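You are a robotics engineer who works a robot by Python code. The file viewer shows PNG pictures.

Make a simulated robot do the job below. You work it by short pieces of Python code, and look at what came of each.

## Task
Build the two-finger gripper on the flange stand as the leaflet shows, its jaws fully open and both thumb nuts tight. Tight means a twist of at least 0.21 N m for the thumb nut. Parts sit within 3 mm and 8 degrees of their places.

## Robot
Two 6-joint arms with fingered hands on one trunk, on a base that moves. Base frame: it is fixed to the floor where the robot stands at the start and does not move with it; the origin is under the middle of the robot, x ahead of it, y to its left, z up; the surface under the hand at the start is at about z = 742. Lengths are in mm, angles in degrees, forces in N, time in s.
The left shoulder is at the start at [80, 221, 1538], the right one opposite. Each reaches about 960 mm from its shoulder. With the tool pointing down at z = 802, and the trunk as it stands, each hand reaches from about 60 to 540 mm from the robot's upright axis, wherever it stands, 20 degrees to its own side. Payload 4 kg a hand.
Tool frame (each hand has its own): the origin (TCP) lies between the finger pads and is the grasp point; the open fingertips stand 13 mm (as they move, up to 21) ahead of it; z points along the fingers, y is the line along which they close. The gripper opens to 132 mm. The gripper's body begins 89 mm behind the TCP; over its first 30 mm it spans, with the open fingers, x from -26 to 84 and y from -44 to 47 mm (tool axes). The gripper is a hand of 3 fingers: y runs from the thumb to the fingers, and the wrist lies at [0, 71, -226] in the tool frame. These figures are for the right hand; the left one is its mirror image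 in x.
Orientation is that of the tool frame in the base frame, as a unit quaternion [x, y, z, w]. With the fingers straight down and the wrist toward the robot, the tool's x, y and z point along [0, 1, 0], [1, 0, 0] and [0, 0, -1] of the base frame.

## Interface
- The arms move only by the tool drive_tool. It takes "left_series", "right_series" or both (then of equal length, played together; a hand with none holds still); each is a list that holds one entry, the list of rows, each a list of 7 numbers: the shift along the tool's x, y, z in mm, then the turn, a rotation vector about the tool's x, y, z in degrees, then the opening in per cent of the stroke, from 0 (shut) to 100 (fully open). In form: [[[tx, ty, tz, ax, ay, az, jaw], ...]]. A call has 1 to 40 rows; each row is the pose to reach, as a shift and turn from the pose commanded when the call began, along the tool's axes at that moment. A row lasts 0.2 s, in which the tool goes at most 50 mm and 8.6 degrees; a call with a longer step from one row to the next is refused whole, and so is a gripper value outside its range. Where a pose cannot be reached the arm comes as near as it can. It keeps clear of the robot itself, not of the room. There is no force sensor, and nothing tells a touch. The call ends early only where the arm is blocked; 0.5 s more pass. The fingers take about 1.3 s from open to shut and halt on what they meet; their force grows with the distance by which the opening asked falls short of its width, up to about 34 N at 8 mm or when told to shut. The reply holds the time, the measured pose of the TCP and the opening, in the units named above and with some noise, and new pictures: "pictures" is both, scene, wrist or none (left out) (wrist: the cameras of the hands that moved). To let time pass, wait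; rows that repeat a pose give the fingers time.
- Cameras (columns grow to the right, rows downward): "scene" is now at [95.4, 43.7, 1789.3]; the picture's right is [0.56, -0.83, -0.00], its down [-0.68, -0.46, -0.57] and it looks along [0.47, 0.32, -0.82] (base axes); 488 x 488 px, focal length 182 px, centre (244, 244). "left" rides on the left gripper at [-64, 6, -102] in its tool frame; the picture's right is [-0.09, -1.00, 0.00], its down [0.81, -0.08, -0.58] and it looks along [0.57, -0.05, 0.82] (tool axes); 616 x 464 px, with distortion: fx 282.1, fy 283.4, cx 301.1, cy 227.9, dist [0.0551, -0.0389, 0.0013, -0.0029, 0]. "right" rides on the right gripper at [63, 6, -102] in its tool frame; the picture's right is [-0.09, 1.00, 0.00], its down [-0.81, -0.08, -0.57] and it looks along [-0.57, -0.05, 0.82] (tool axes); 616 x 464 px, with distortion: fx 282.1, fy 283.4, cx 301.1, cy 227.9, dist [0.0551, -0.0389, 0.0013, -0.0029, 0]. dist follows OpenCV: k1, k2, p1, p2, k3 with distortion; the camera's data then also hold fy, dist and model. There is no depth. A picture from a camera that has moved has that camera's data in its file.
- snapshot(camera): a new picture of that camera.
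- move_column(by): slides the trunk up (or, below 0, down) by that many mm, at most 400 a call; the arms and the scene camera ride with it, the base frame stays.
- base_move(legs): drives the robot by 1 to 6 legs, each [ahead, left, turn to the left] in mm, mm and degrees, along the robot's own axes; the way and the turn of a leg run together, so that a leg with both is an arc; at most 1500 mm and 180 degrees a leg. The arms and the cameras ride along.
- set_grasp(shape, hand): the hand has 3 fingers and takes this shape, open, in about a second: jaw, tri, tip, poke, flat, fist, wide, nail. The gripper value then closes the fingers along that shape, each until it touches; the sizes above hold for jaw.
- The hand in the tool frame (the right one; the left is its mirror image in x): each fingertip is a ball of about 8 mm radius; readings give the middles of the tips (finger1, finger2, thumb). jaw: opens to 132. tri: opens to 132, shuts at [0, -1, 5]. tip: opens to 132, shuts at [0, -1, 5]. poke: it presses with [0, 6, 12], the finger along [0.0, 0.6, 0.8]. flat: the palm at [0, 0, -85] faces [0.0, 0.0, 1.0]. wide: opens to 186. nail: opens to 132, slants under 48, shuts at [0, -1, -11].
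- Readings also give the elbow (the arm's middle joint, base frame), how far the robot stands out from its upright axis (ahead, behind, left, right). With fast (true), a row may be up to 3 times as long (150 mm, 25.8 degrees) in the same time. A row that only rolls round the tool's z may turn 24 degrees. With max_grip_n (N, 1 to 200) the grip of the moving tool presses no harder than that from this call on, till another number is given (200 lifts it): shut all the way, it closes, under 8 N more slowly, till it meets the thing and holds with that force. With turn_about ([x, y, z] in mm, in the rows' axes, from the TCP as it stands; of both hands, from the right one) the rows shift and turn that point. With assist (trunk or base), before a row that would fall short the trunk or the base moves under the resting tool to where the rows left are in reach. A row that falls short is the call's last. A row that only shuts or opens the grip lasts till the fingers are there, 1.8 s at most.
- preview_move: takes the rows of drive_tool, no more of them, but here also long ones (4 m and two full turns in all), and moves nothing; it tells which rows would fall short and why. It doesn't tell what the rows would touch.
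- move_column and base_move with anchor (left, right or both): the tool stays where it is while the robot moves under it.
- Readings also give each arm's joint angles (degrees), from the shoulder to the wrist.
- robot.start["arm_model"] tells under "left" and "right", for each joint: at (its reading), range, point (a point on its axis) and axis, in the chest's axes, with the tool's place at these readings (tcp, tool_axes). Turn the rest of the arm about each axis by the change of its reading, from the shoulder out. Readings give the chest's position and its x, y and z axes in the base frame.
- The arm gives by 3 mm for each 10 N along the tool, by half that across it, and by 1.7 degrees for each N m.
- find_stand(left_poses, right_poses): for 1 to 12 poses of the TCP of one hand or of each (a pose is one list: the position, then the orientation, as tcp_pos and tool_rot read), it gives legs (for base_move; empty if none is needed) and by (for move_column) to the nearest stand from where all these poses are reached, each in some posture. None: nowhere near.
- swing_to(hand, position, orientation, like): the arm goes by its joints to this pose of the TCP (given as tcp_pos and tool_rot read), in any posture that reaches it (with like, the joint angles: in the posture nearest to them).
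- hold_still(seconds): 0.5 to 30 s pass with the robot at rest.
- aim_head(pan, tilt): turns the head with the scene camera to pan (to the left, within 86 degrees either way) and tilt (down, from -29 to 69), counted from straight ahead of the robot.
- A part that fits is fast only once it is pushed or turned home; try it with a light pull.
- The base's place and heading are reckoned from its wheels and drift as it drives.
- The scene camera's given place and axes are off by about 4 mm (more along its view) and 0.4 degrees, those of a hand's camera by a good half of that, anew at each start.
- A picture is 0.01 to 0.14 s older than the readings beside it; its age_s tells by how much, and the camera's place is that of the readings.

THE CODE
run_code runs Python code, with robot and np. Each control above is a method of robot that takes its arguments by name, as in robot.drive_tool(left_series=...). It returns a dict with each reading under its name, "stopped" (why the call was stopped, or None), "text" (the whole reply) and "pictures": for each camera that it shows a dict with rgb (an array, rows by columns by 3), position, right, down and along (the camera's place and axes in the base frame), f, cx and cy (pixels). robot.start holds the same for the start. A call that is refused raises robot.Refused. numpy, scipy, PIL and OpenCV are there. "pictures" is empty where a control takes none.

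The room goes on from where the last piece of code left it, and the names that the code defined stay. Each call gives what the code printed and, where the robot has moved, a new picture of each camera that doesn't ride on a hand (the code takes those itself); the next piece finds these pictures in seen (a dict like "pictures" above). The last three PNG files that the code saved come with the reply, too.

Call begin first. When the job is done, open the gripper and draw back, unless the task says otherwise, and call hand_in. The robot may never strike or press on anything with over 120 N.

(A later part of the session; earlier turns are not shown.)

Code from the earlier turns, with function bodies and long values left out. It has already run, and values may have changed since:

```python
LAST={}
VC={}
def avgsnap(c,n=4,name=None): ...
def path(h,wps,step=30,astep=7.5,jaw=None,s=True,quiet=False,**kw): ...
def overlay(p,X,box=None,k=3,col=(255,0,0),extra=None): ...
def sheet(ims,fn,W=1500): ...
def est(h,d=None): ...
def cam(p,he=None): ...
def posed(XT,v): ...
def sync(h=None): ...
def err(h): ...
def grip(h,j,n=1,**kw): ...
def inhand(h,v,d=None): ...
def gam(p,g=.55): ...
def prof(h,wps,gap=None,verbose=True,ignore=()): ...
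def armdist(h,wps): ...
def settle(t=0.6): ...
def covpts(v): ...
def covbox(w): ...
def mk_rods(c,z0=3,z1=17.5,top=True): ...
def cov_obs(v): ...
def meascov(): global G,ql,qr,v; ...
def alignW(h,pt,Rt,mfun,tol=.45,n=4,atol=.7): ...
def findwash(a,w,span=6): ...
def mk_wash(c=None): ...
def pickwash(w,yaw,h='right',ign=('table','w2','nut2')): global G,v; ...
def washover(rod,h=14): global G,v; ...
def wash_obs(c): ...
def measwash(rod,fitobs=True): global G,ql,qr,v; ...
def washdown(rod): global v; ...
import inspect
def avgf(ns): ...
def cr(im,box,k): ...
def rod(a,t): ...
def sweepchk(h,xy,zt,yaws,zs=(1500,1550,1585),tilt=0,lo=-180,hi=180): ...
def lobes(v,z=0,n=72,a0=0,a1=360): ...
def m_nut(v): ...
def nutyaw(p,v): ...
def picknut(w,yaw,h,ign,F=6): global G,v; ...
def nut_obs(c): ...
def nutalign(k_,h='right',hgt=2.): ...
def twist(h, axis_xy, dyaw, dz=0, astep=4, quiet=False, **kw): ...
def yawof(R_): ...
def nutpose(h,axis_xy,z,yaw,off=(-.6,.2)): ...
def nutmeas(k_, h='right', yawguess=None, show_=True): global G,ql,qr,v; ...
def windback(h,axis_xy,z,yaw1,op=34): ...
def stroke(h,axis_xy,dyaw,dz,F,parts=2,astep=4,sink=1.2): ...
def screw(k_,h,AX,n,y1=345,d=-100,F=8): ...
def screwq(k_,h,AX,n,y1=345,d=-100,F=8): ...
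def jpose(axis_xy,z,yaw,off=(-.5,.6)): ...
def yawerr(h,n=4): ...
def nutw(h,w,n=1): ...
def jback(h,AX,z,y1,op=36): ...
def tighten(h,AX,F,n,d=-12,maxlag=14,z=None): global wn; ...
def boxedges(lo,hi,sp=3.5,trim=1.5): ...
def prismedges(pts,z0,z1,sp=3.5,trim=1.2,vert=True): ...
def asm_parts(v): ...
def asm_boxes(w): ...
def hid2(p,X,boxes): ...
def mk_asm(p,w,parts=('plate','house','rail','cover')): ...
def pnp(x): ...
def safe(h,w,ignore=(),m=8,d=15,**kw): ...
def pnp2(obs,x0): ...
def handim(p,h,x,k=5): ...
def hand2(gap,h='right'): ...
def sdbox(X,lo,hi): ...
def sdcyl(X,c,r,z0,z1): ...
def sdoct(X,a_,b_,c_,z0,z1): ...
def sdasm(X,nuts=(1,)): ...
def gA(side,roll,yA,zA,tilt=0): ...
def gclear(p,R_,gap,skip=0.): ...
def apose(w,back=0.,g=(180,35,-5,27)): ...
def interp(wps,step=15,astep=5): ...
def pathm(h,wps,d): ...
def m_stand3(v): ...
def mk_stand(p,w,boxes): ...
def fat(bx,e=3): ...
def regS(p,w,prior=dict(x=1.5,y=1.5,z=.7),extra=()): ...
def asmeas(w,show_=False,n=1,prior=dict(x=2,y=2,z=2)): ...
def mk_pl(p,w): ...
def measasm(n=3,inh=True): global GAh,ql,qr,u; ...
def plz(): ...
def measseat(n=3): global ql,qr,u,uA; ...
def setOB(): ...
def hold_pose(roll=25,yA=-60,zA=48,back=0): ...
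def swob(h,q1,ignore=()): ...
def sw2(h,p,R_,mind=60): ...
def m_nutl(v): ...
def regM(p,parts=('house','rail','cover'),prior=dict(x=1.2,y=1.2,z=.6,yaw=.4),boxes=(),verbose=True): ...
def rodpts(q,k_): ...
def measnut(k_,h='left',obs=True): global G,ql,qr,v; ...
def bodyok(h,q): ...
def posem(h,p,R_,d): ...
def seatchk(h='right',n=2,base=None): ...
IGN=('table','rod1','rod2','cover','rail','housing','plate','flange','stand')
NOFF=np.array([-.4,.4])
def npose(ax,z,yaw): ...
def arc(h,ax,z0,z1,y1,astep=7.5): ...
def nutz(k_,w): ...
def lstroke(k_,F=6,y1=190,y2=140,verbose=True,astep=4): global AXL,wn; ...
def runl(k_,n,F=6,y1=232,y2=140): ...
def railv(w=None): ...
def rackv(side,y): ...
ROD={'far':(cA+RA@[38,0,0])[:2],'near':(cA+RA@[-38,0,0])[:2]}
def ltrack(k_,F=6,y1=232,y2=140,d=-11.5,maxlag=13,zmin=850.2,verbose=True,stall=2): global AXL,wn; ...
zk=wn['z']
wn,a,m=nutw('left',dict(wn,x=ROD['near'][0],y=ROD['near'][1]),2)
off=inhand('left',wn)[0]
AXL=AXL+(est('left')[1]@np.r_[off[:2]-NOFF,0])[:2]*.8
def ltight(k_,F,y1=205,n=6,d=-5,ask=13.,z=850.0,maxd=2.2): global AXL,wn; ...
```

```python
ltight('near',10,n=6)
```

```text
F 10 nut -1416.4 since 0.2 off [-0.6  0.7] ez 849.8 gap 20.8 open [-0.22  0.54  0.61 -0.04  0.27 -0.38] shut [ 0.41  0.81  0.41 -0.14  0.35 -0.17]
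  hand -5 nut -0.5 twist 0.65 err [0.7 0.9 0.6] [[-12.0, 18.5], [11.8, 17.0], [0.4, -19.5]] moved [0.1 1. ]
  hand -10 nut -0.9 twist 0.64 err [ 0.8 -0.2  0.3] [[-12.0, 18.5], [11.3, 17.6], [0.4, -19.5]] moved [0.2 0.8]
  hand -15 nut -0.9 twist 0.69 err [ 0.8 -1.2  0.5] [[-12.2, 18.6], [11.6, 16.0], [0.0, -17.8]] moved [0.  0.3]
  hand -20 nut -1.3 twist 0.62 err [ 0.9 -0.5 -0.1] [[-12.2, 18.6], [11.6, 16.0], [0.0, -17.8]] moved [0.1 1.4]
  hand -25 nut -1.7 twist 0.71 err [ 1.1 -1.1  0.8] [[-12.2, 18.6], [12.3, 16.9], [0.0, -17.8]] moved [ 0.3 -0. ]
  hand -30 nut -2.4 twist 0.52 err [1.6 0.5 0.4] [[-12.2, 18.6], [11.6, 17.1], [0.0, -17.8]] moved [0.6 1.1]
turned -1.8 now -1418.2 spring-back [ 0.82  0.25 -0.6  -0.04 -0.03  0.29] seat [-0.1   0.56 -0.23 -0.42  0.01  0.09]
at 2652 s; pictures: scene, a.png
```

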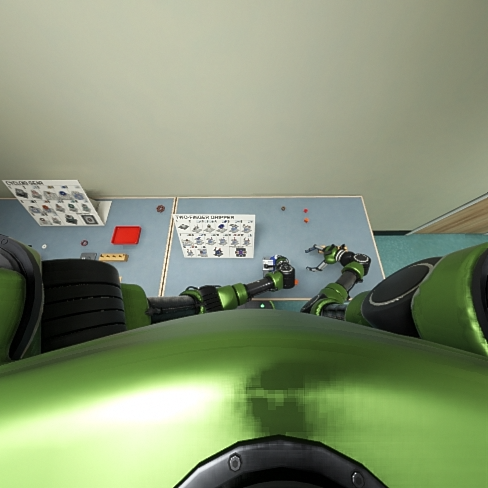

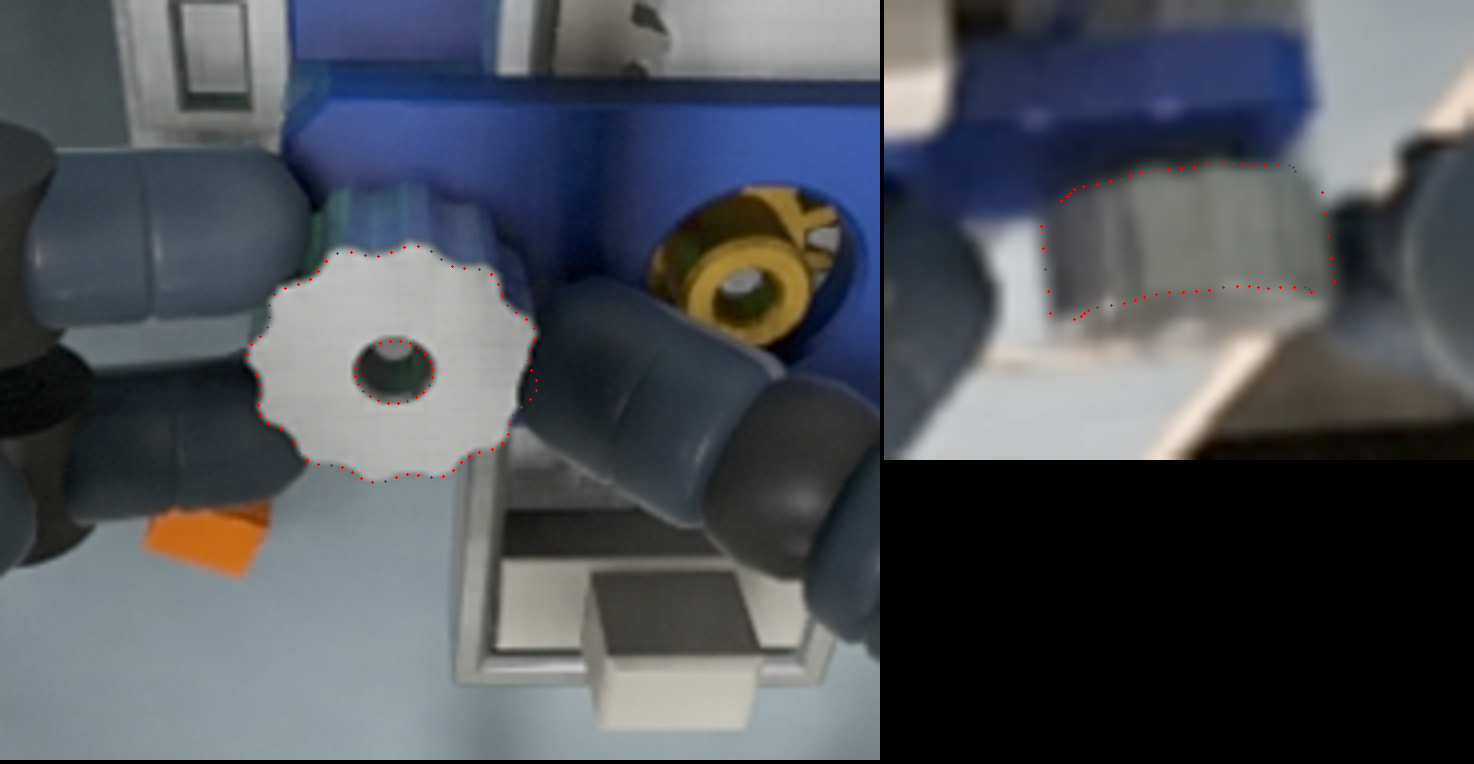

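```python
ltight('near',16,n=8,ask=12.)
```

```text
F 16 nut -1417.9 since 0.3 off [-1.3  1. ] ez 849.6 gap 20.3 open [ 0.92 -0.03  0.24  0.25  0.46 -0.26] shut [ 1.02  0.03  0.21  0.24  0.47 -0.26]
  hand -5 nut -1.2 twist 0.51 err [1.5 0.9 0.6] [[-11.6, 18.5], [11.8, 16.7], [0.4, -20.0]] moved [0.3 0.7]
  hand -10 nut -1.5 twist 0.61 err [ 1.3 -0.   0.2] [[-11.6, 18.5], [12.0, 15.9], [-0.3, -17.7]] moved [-0.3  0.7]
  hand -15 nut -2.0 twist 0.32 err [ 1.7 -0.9  0.2] [[-11.6, 18.5], [11.4, 16.8], [-0.3, -17.7]] moved [-0.   0.5]
  hand -20 nut -5.3 twist 0.64 err [ 1.5 -1.3  0.3] [[-11.6, 18.5], [12.1, 15.1], [-0.3, -17.7]] moved [0.  0.4]
  hand -25 nut -9.0 twist 0.49 err [ 1.1 -1.9  0.2] [[-11.6, 18.5], [12.1, 15.1], [-0.3, -17.7]] moved [-0.3  0.1]
  hand -30 nut -12.8 twist 0.77 err [ 1.3 -2.   0.2] [[-11.6, 18.5], [12.1, 15.1], [-0.3, -17.7]] moved [-0.2  0.3]
  hand -35 nut -17.2 twist 0.45 err [ 1.8 -2.3  0.3] [[-11.6, 18.0], [12.1, 15.1], [-0.3, -17.7]] moved [0.3 0.1]
  hand -40 nut -21.5 twist 0.58 err [ 1.2 -1.9  0.2] [[-11.6, 18.0], [11.5, 14.8], [-0.3, -17.7]] moved [-0.   0.7]
turned -20.7 now -1438.6 spring-back [-0.6  -2.26 -0.68 -0.02 -0.09  0.35] seat [-0.07  0.64 -0.46 -0.37 -0.02  0.2 ]
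at 2666 s; pictures: scene, a.png
```

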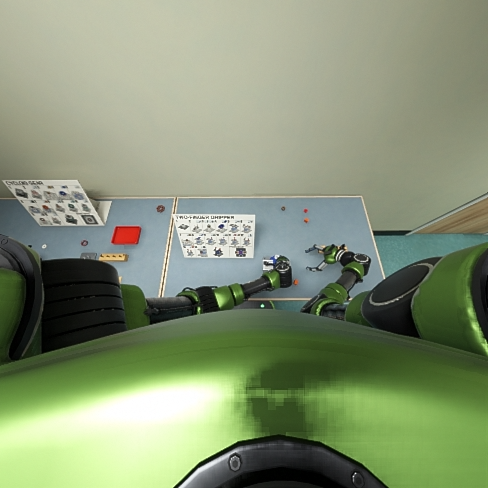

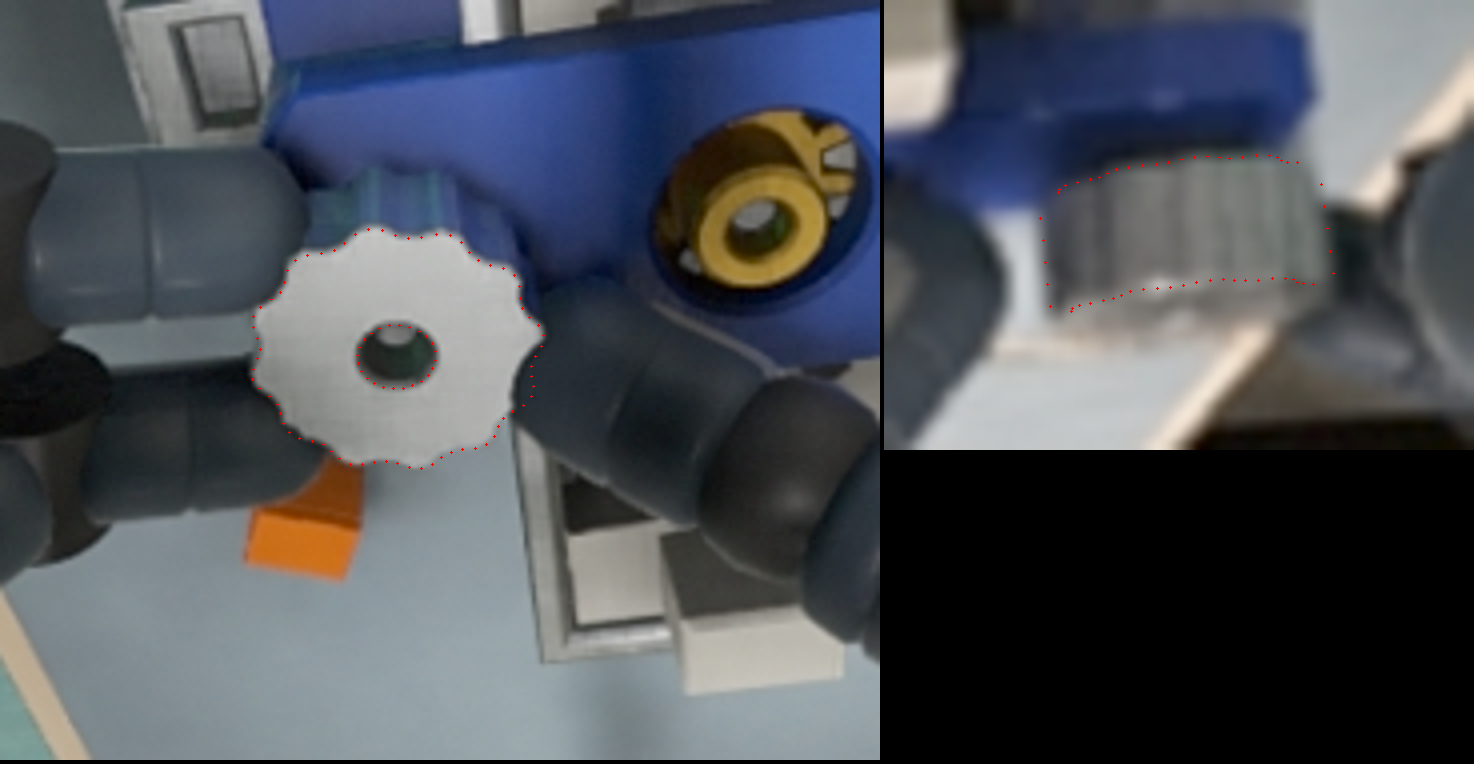

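```python
def baseline(y1=205,n=8,d=-5,z=850.3):
    arc('left',AXL,z+.6,z+.6,y1); path('left',[npose(AXL,z,y1)],s=False,quiet=True); o=[]
    for i in range(1,n+1): arc('left',AXL,z,z,y1+d*i,abs(d)); o.append(err('left')[1][2])
    return np.array(o)
B_=np.r_[baseline(),baseline()]; print(B_.round(2),B_.mean().round(2),B_.std().round(2))
```

```text
[-0.05 -0.18 -0.17 -0.1  -0.11 -0.05 -0.23 -0.05 -0.04 -0.02 -0.13 -0.18  0.01 -0.08  0.07 -0.1 ] -0.09 0.08
at 2682 s; pictures: scene
```

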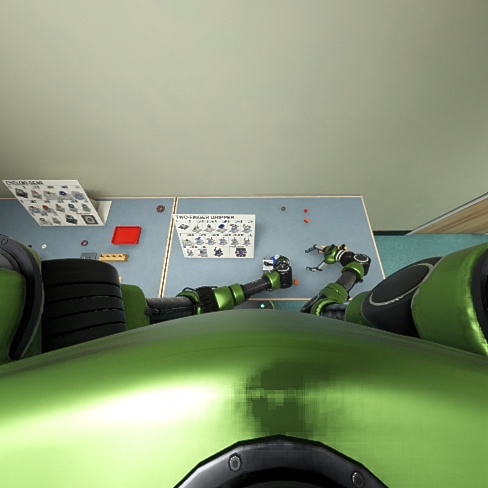

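```python
ltight('near',20,n=8,ask=11.)
```

```text
F 20 nut -1438.7 since -0.1 off [-1.9  0.7] ez 850.2 gap 21.1 open [ 1.93 -1.16  1.08  0.02  0.3  -0.35] shut [ 1.77 -0.37 -0.12  0.13  0.38 -0.42]
  hand -5 nut -0.1 twist 0.21 err [ 2.2 -1.2  0.6] [[-11.5, 16.8], [12.0, 16.7], [0.0, -18.1]] moved [-0.3  0.2]
  hand -10 nut -0.7 twist 0.54 err [ 2.  -0.8 -0.1] [[-11.5, 16.8], [12.1, 16.0], [0.0, -18.1]] moved [-0.8  1.2]
  hand -15 nut -0.8 twist 1.0 err [ 2.1 -0.6 -0.1] [[-12.2, 17.7], [12.1, 16.0], [0.0, -18.1]] moved [-0.7  1.7]
GUARD
turned 0.2 now -1438.5 spring-back [-0.11  0.84 -0.59 -0.04 -0.02  0.79] seat [-0.13  0.51 -0.13 -0.39  0.05  0.13]
at 2693 s; pictures: scene, a.png
```

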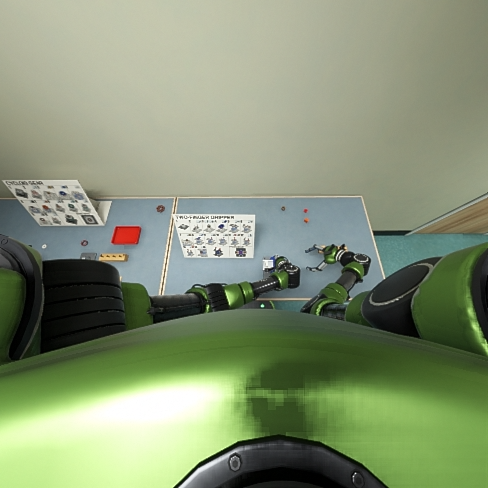

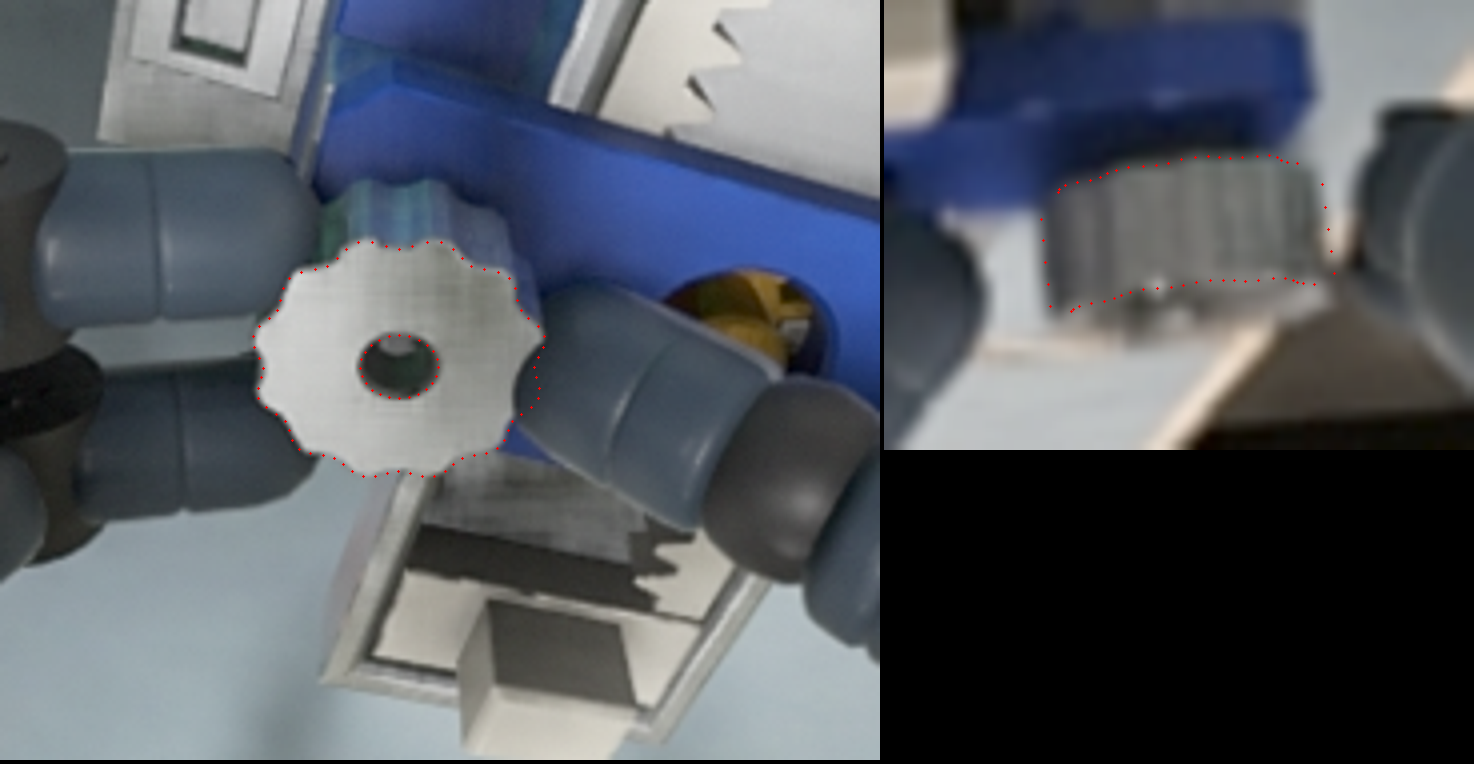

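```python
src=inspect.getsource(ltight).replace('maxd=2.2):','maxd=2.5,maxt=.9,adv=99):').replace("T.append(e[5]-eo[5])","T.append(e[5]+.09)").replace("T[-1]>.9: print('GUARD'); break","T[-1]>maxt or n0-wn['yaw']>adv: print('GUARD'); break")
exec(src)
ltight('near',20,y1=200,n=8,ask=11.,maxt=1.05,adv=11)
```

```text
F 20 nut -1439.1 since -0.6 off [-2.   0.7] ez 850.7 gap 21.0 open [ 2.64 -1.94  1.58  0.07  0.1  -0.28] shut [ 1.57 -1.59  0.47  0.03  0.31 -0.28]
  hand -5 nut -0.7 twist 0.25 err [ 1.9 -1.7  0.9] [[-12.1, 19.3], [12.2, 16.8], [-0.4, -18.4]] moved [-0.1  1.9]
  hand -10 nut -1.3 twist 0.42 err [ 2.1 -2.8  1.5] [[-12.1, 19.3], [12.2, 16.8], [-0.4, -18.4]] moved [-0.   1.1]
GUARD
turned -0.0 now -1439.1 spring-back [ 0.12 -2.44  0.61 -0.25  0.12  0.35] seat [-0.2   0.56 -0.15 -0.44 -0.02  0.15]
at 2701 s; pictures: scene, a.png
```

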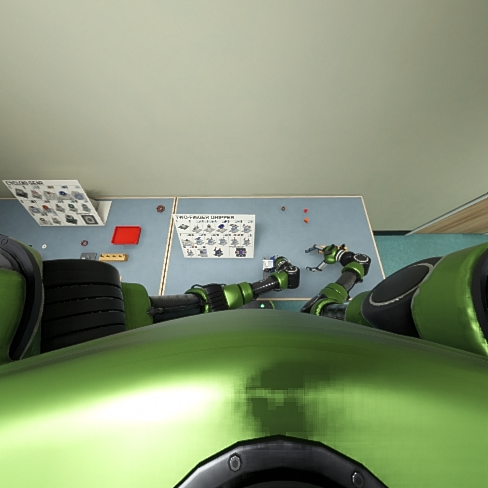

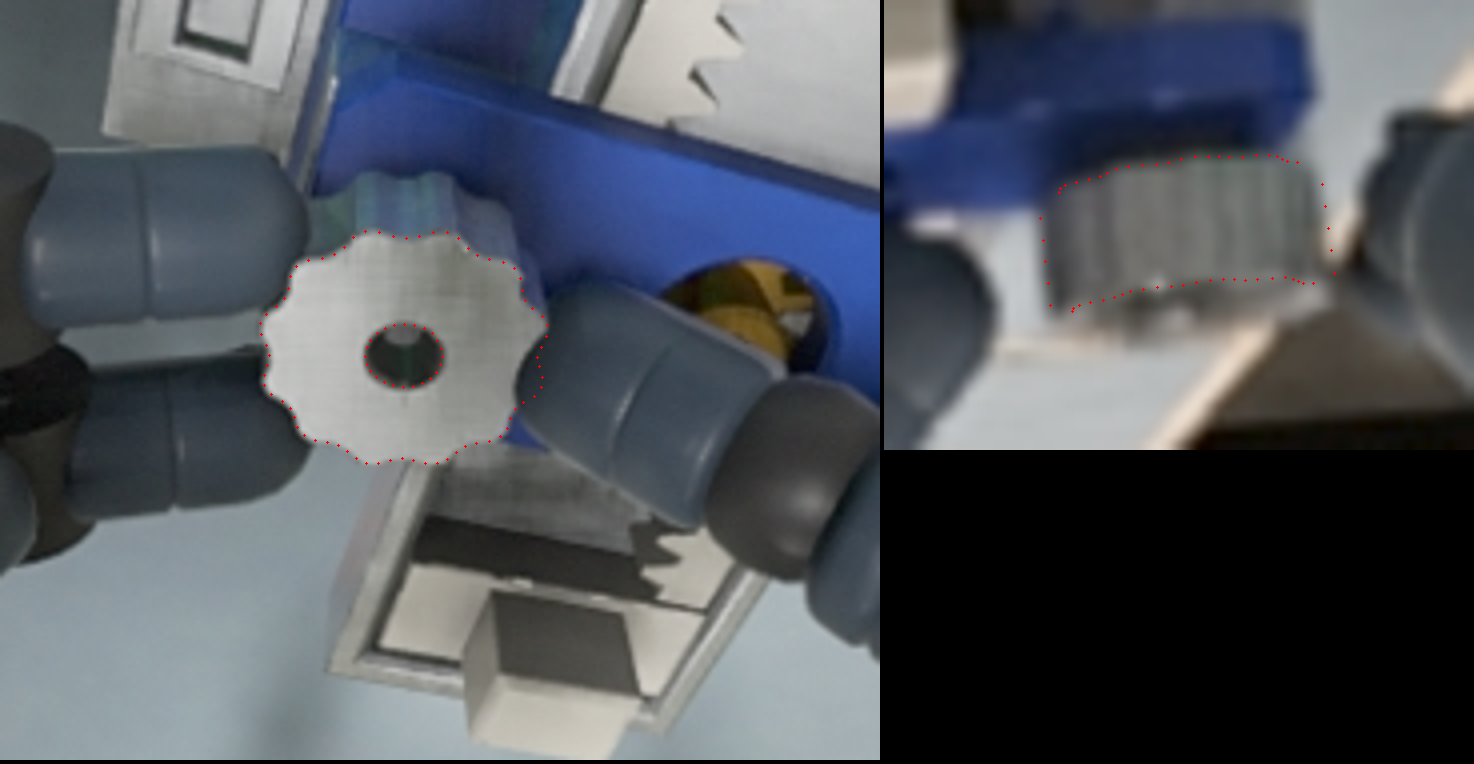

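```python
e_=yawerr('left',2); sync('left'); AXL=ROD['near']+np.array([-.2,.3]); print(e_)
B_=baseline(200,6); print(B_.round(2)); BL=B_.mean()
src=src.replace('e[5]+.09','e[5]-BL').replace("if np.hypot(*e[:2])>3.5 or","if np.hypot(*(e-eo)[:2])>3.2 or").replace("np.hypot(*e0[:2])<3.5","np.hypot(*(e0-eo)[:2])<3"); exec(src)
ltight('near',20,y1=200,n=8,ask=11.,maxt=1.05,adv=11)
```

```text
[ 2.02 -0.36  0.87  0.01  0.19 -0.02]
[ 0.01 -0.05 -0.25 -0.09 -0.03 -0.05]
F 20 nut -1439.6 since -0.5 off [-0.9 -0.6] ez 849.9 gap 19.8 open [ 0.   -0.8   0.41  0.2   0.13 -0.16] shut [ 0.5  -1.82  0.51  0.13  0.14 -0.23]
  hand -5 nut -0.2 twist 0.09 err [ 0.4 -0.6 -0.3] [[-12.8, 16.3], [10.9, 16.2], [0.6, -17.5]] moved [-0.   0.1]
  hand -10 nut -0.8 twist 0.61 err [ 0.1 -1.  -0.2] [[-12.8, 16.3], [10.9, 16.2], [0.6, -17.5]] moved [-0.4 -0.3]
  hand -15 nut -4.4 twist 0.47 err [ 0.4 -2.1  0.3] [[-12.8, 16.3], [10.9, 16.2], [0.6, -17.5]] moved [-0.1 -1.3]
  hand -20 nut -8.3 twist 0.56 err [ 0.8 -0.8 -0.2] [[-12.8, 16.3], [10.9, 16.2], [0.6, -17.5]] moved [ 0.2 -0.1]
  hand -25 nut -12.4 twist 0.38 err [ 0.2 -1.6 -0.3] [[-12.8, 16.3], [10.9, 16.2], [0.6, -17.5]] moved [-0.4 -0.6]
GUARD
turned -11.9 now -1451.5 spring-back [-0.13 -1.24 -0.72 -0.01  0.04  0.45] seat [-0.    0.69 -0.22 -0.44 -0.01  0.07]
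at 2720 s; pictures: scene, a.png
```

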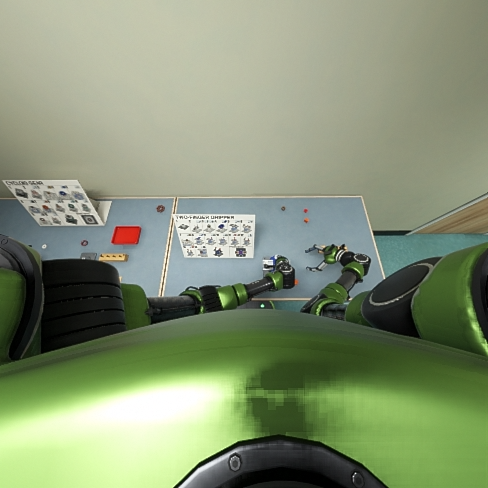

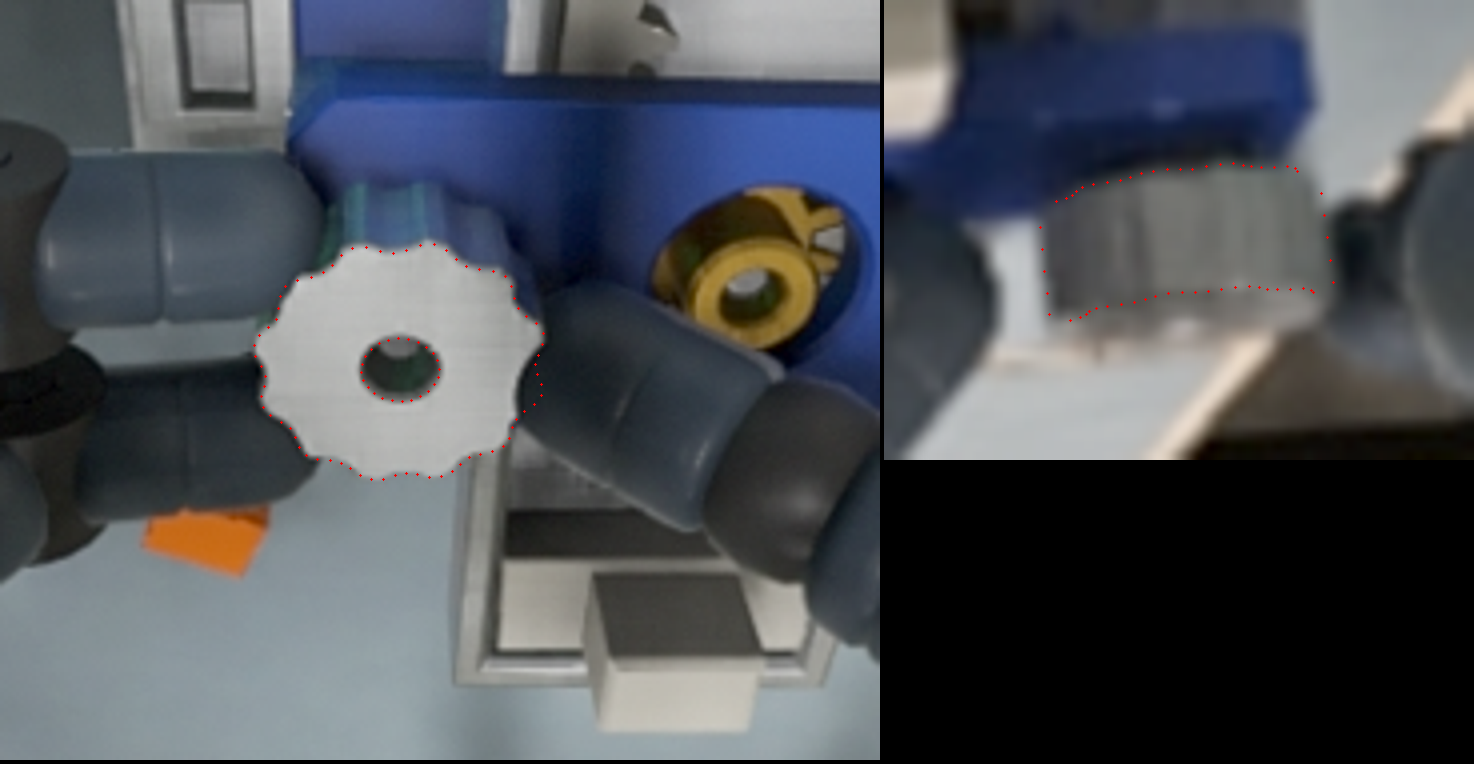

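```python
wnear=dict(wn)
arc('left',AXL,850.6,851,180); path('left',[npose(AXL,862,180),npose(AXL,880,180)],s=False,step=6,quiet=True)
dA=AXL-ROD['near']; AXL=ROD['far']+dA
W_=[npose(AXL,880,180),npose(AXL,852,180),npose(AXL,852,232),npose(AXL,852,142)]; vc_=VC['left']; print(prof('left',W_,ignore=IGN),armdist('left',W_)); VC['left']=vc_
path('left',[npose(AXL,880,180),npose(AXL,872,180)],s=False,step=10,quiet=True); settle(.5)
a=cam(avgsnap('left',2)); wn=dict(wn,x=ROD['far'][0],y=ROD['far'][1],z=864.8); wn['yaw']=nutyaw(a,wn); wn,a,m=nutw('left',wn,2); wn['z']=864.8; off=inhand('left',wn)[0]; print(wn,off,err('left'))
AXL=AXL+(est('left')[1]@np.r_[off[:2]-NOFF,0])[:2]*.8
z_,im2=nutz('far',wn); print(z_); sheet([overlay(gam(a,.7),posed(m(wn),wn)[0],k=4,box=(200,100,420,330)),im2],'a.png',1900)
```

```text
margin 19.9 leaflet 82 obst 8 j6 34 q [ -54.   10.    0.   63.  -19.  -34. -152.]
79.78244609251965 53.80963250485755
{'x': 757.963086204928, 'y': 11.132972432407472, 'z': 864.8, 'yaw': 5.307923247540058, 'rx': 0, 'ry': 0, 'hr': 3.633952536854045, 'r': 13.256753321477019, 'a': 0.5528709480498571, 'H': 11.9} [-0.75  1.42  7.95] (array([ 0.51, -1.99,  0.77]), array([ 0.1 ,  0.28, -0.05]))
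863.8604789185928
at 2725 s; pictures: scene, a.png
```

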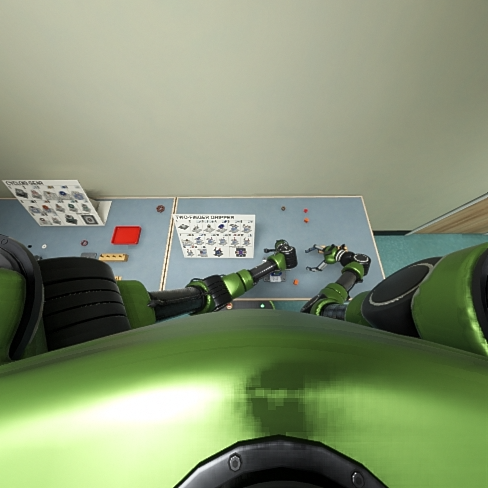

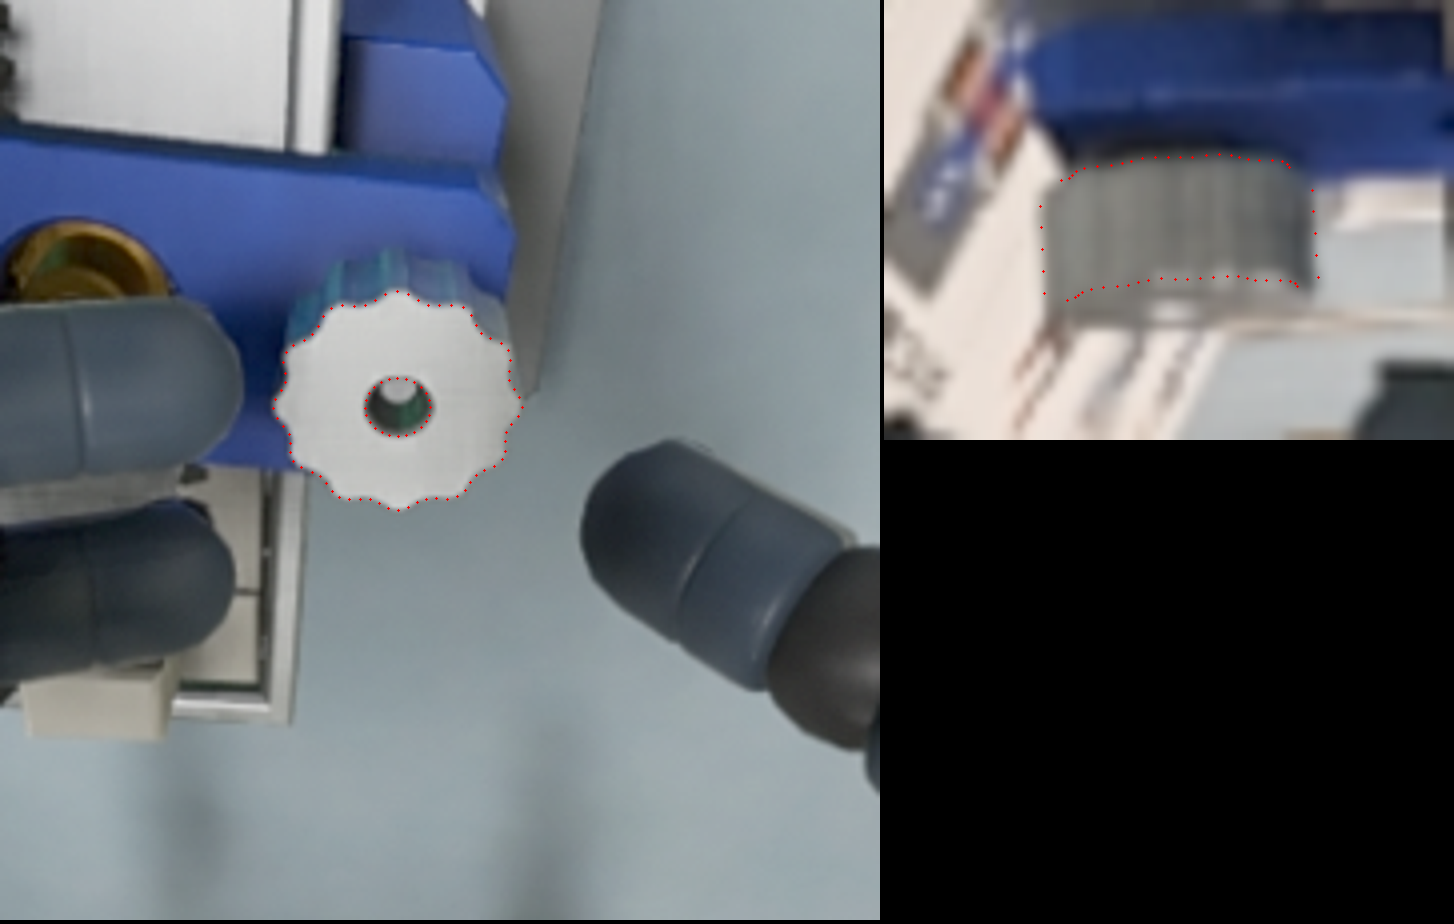

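```python
for z_ in (862,855,851):
    path('left',[npose(AXL,z_,180)],s=False,step=3,quiet=True); settle(.5); e,_=err('left'); assert np.linalg.norm(e)<3.2,e
src2=inspect.getsource(ltrack).replace("grip(h,0,max_grip_n=F)","grip(h,12/1.32,max_grip_n=F)").replace("np.hypot(*e[:2])>3.5","np.hypot(*(e-e0)[:2])>3.2").replace("np.hypot(*e0[:2])<3.5","np.hypot(*e0[:2])<4"); exec(src2)
for it in range(4):
    if ltrack('far',6,y1=214,y2=148,d=-11,verbose=(it==0)): break
```

```text
start nut 5.0 moved since -0.3 off [-0.7  1. ] ez 850.1 gap 21.7 err [ 1.54 -2.04  0.91 -0.16  0.01 -0.23]
  hand -11 nut -0.7 err [ 1.   -1.25 -0.44  0.05  0.18  0.15] [17.8, 18.3, -18.7] xy 757.6 11.3
  hand -22 nut -0.4 err [ 0.31 -0.19 -0.37  0.15  0.26  0.17] [16.6, 18.3, -18.7] xy 757.3 11.5
turned -0.0 spring-back [ 1.02  1.14 -0.13  0.06  0.04  0.17] -> torque 0.097 nut back 0.4 seat [-0.16  0.44 -0.37 -0.36 -0.15  0.03] [-0.12  0.35 -0.19 -0.24 -0.24  0.15]
at 2743 s; pictures: scene, a.png
```

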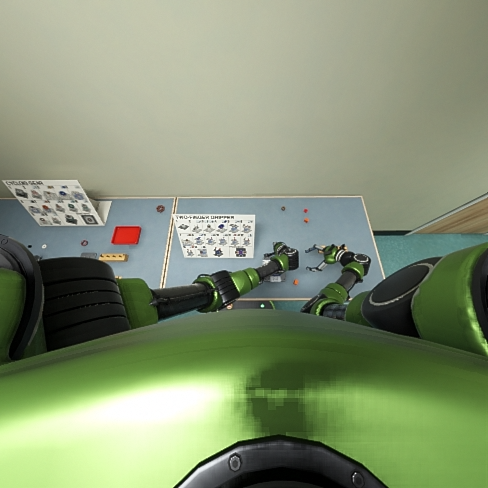

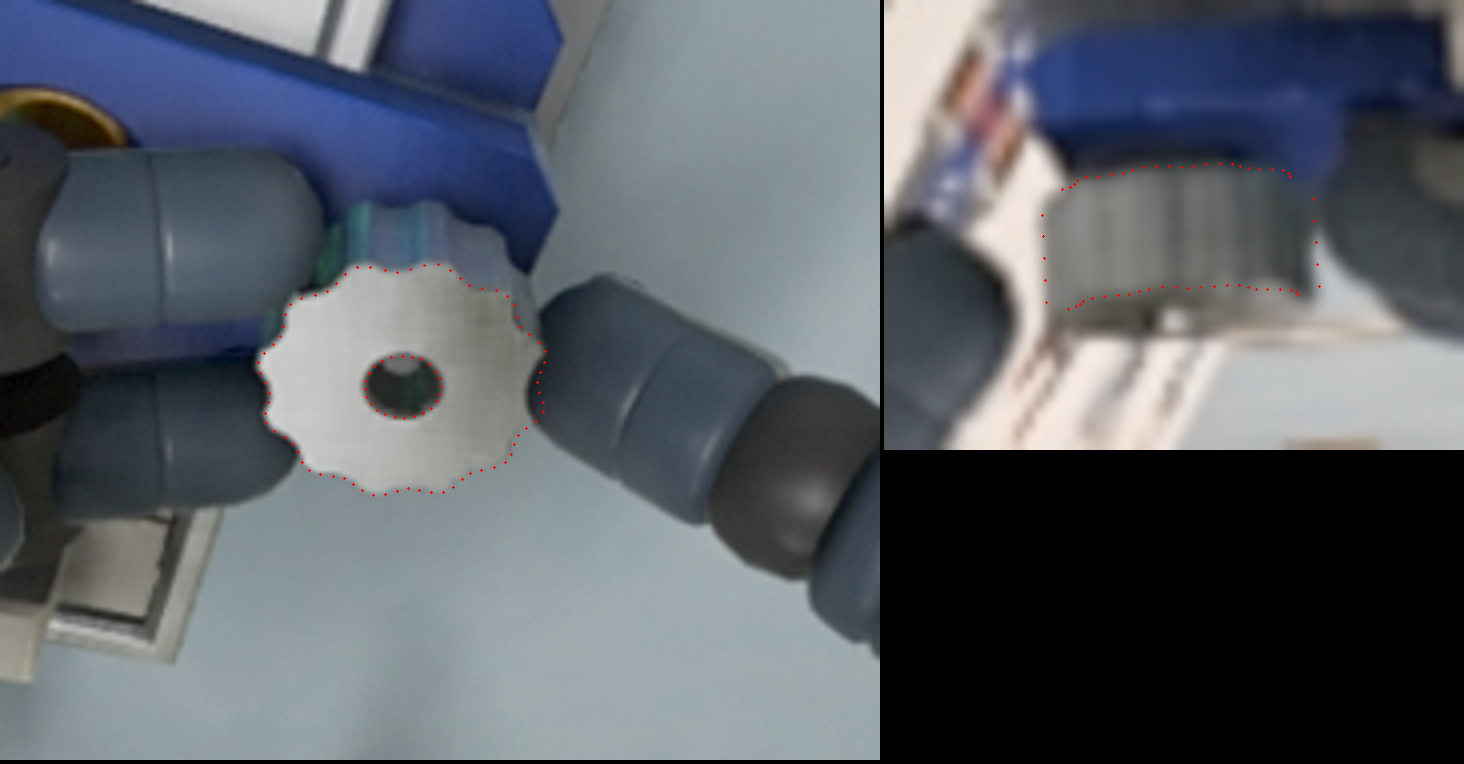

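```python
wn['z']=864.2; B_=baseline(205,8); print(B_.round(2)); BL=B_.mean()
ltight('far',10,y1=205,n=6,ask=13.,maxt=1.0,adv=25)
ltight('far',16,y1=205,n=8,ask=12.,maxt=1.0,adv=16)
```

```text
[-0.02 -0.1  -0.21 -0.08 -0.28  0.12 -0.08 -0.13]
F 10 nut 4.9 since -0.0 off [-0.9 -0.1] ez 849.4 gap 20.5 open [-0.05 -0.84 -0.64 -0.09  0.17 -0.11] shut [ 0.9  -2.34  0.05 -0.26  0.12 -0.17]
  hand -5 nut -1.2 twist 0.27 err [ 0.2 -1.2 -0.2] [[-11.1, 16.9], [12.3, 17.0], [0.1, -18.6]] moved [-0. -0.]
  hand -10 nut -2.6 twist 0.27 err [ 0.7 -2.1 -0.1] [[-11.1, 16.9], [12.3, 17.0], [0.1, -18.6]] moved [ 0.4 -0.3]
  hand -15 nut -6.0 twist 0.53 err [ 0.2 -1.9 -0.4] [[-11.1, 16.9], [12.3, 15.8], [0.1, -18.6]] moved [-0.   0.1]
  hand -20 nut -10.7 twist 0.06 err [ 0.3 -1.5 -0.9] [[-11.1, 16.9], [12.3, 15.8], [0.1, -18.6]] moved [-0.   0.6]
  hand -25 nut -15.3 twist 0.16 err [ 1.5 -2.4  0.1] [[-11.1, 16.9], [12.3, 15.8], [0.1, -18.6]] moved [ 1.1 -0.6]
  hand -30 nut -19.4 twist 0.34 err [ 0.8 -1.7 -0.7] [[-11.1, 16.9], [12.3, 15.8], [0.1, -18.6]] moved [0.3 0.2]
turned -18.6 now -13.7 spring-back [ 0.24 -0.13 -0.36 -0.05  0.02  0.33] seat [-0.18  0.38 -0.25 -0.28 -0.2   0.1 ]
F 16 nut -13.8 since -0.1 off [-0.3  0.6] ez 849.4 gap 19.9 open [-0.92 -2.62 -0.05 -0.15  0.18 -0.3 ] shut [ 0.67 -2.15  0.23 -0.22  0.26 -0.13]
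  hand -5 nut -2.2 twist 0.42 err [ 0.5 -1.9  0.2] [[-11.8, 17.5], [11.3, 17.6], [-0.4, -19.2]] moved [-0.5  0.8]
  hand -10 nut -6.6 twist 0.2 err [ 0.8 -2.3  0.2] [[-11.8, 17.5], [11.3, 17.6], [-0.4, -19.2]] moved [-0.3  0.8]
  hand -15 nut -11.5 twist 0.24 err [ 1.3 -2.6  0.5] [[-11.8, 17.5], [11.3, 17.6], [-0.4, -19.2]] moved [0.4 0.4]
  hand -20 nut -16.6 twist 0.22 err [ 0.7 -3.1  0.5] [[-11.8, 17.5], [11.3, 17.6], [-0.4, -19.2]] moved [-0.1 -0.3]
GUARD
turned -15.7 now -29.5 spring-back [ 0.51 -1.76  1.09 -0.26  0.09  0.21] seat [-0.1   0.53 -0.16 -0.25 -0.08  0.14]
at 2773 s; pictures: scene, a.png
```

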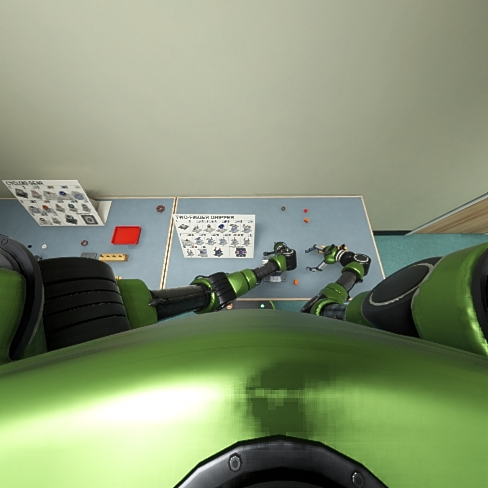

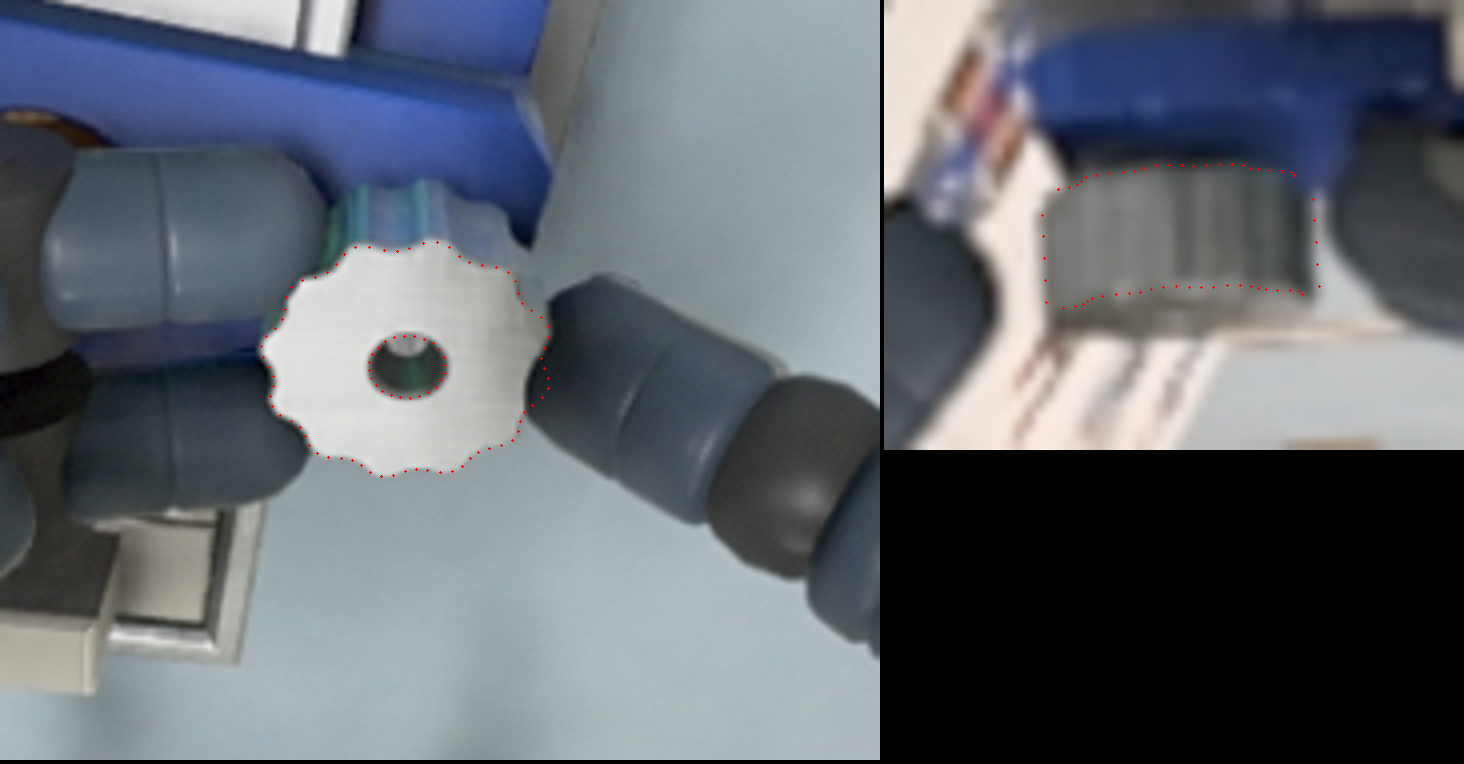

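```python
ltight('far',18,y1=205,n=9,ask=11.5,maxt=1.0,adv=30)
```

```text
F 18 nut -29.3 since 0.2 off [-0.9  0.2] ez 849.9 gap 21.1 open [ 0.31 -2.48  0.11 -0.02  0.11 -0.17] shut [ 0.69 -2.49  0.33 -0.08  0.29 -0.15]
  hand -5 nut -0.6 twist 0.05 err [ 1.  -2.9  0.8] [[-10.9, 19.7], [12.7, 15.8], [0.0, -18.4]] moved [0.5 0.1]
  hand -10 nut -1.6 twist 0.35 err [ 0.8 -3.3 -0.4] [[-12.1, 17.7], [12.0, 17.2], [0.0, -17.9]] moved [-0.1  0.3]
  hand -15 nut -4.9 twist 0.29 err [ 1.4 -3.9  0. ] [[-12.1, 17.7], [12.0, 17.2], [0.0, -17.9]] moved [ 0.5 -0.2]
  hand -20 nut -9.0 twist 0.51 err [ 1.2 -3.8 -0.2] [[-12.1, 17.7], [12.0, 17.2], [0.0, -17.9]] moved [ 0.4 -0. ]
  hand -25 nut -13.9 twist 0.21 err [ 1.6 -3.8  0.1] [[-12.1, 17.7], [12.0, 17.2], [0.0, -17.9]] moved [ 0.8 -0.1]
  hand -30 nut -17.7 twist 0.53 err [ 1.7 -4.5  0.2] [[-12.1, 17.7], [12.0, 17.2], [0.0, -17.9]] moved [ 0.9 -0.6]
  hand -35 nut -22.5 twist 0.29 err [ 1.  -3.9 -0.3] [[-12.1, 17.7], [12.0, 17.2], [0.0, -17.9]] moved [0.3 0.3]
  hand -40 nut -27.1 twist 0.52 err [ 1.6 -5.1  0.7] [[-12.1, 17.7], [12.0, 17.2], [0.0, -17.9]] moved [ 1. -1.]
  hand -45 nut -31.7 twist 0.4 err [ 0.8 -4.2 -0.1] [[-12.1, 17.7], [12.0, 17.2], [0.0, -17.9]] moved [ 0.5 -0. ]
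GUARD
turned -31.0 now -60.3 spring-back [-0.15 -0.47 -0.54 -0.1   0.15  0.5 ] seat [-0.18  0.27 -0.12 -0.34 -0.01  0.01]
at 2788 s; pictures: scene, a.png
```

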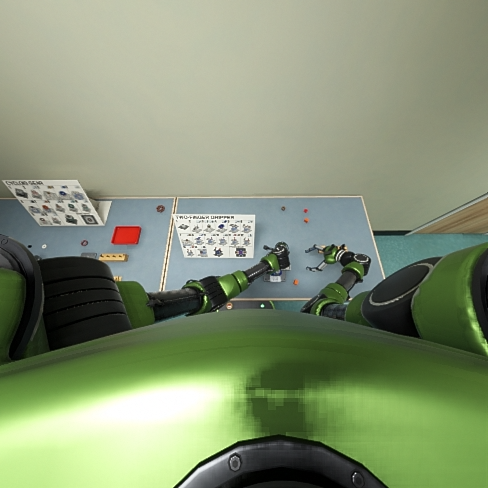

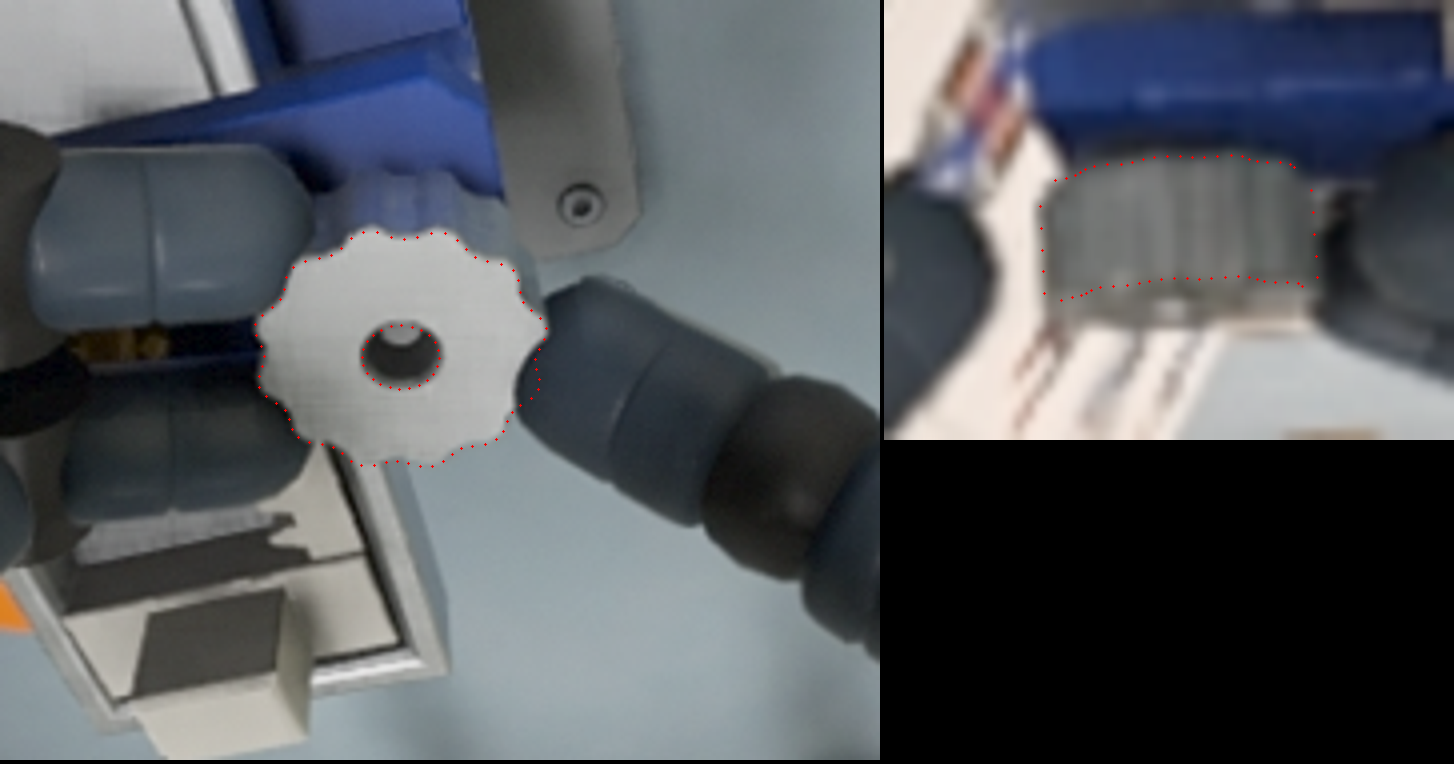

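```python
e_=yawerr('left',2); print(e_); sync('left'); AXL=AXL+e_[:2]
B_=baseline(205,6); print(B_.round(2)); BL=B_.mean()
ltight('far',20,y1=205,n=9,ask=11.,maxt=1.05,adv=14)
```

```text
[ 0.96 -3.51  0.44 -0.29 -0.15 -0.17]
[ 0.03  0.06  0.02  0.12 -0.07  0.14]
F 20 nut -60.3 since -0.0 off [-1.7 -0.3] ez 849.9 gap 21.1 open [ 0.52 -0.11 -0.43  0.14  0.18  0.22] shut [-0.12 -0.47 -0.73  0.09  0.39  0.08]
  hand -5 nut 0.2 twist -0.05 err [ 0.6 -1.6 -0.3] [[-11.3, 18.3], [12.1, 17.3], [-0.3, -19.1]] moved [-0.6 -0.5]
  hand -10 nut -0.2 twist 0.61 err [ 1.1 -0.7 -1.3] [[-12.3, 17.7], [12.3, 15.2], [0.1, -18.2]] moved [-0.2 -0. ]
  hand -15 nut -1.2 twist 0.47 err [ 1.2 -0.9 -0.7] [[-12.3, 17.7], [12.3, 15.2], [0.1, -18.2]] moved [-0.   0.2]
  hand -20 nut -5.0 twist 0.44 err [ 1.3 -1.3 -1. ] [[-12.3, 17.7], [12.3, 15.2], [0.1, -18.2]] moved [-0.   0.1]
  hand -25 nut -9.1 twist 0.63 err [ 1.  -0.8 -1.1] [[-12.3, 17.7], [12.3, 15.2], [0.1, -18.2]] moved [-0.2  0.7]
  hand -30 nut -13.4 twist 0.4 err [ 0.4 -0.7 -1.4] [[-11.8, 18.2], [11.3, 13.7], [-0.3, -18.2]] moved [-0.7  1.3]
  hand -35 nut -14.2 twist 0.19 err [ 0.6 -1.6  0. ] [[-11.8, 19.4], [11.3, 13.7], [-0.3, -18.2]] moved [-0.2  1. ]
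GUARD
turned -12.2 now -72.5 spring-back [-0.55 -1.77  0.5   0.02 -0.05  0.29] seat [ 0.64  0.56 -0.03  0.49 -0.11  0.13]
at 2809 s; pictures: scene, a.png
```

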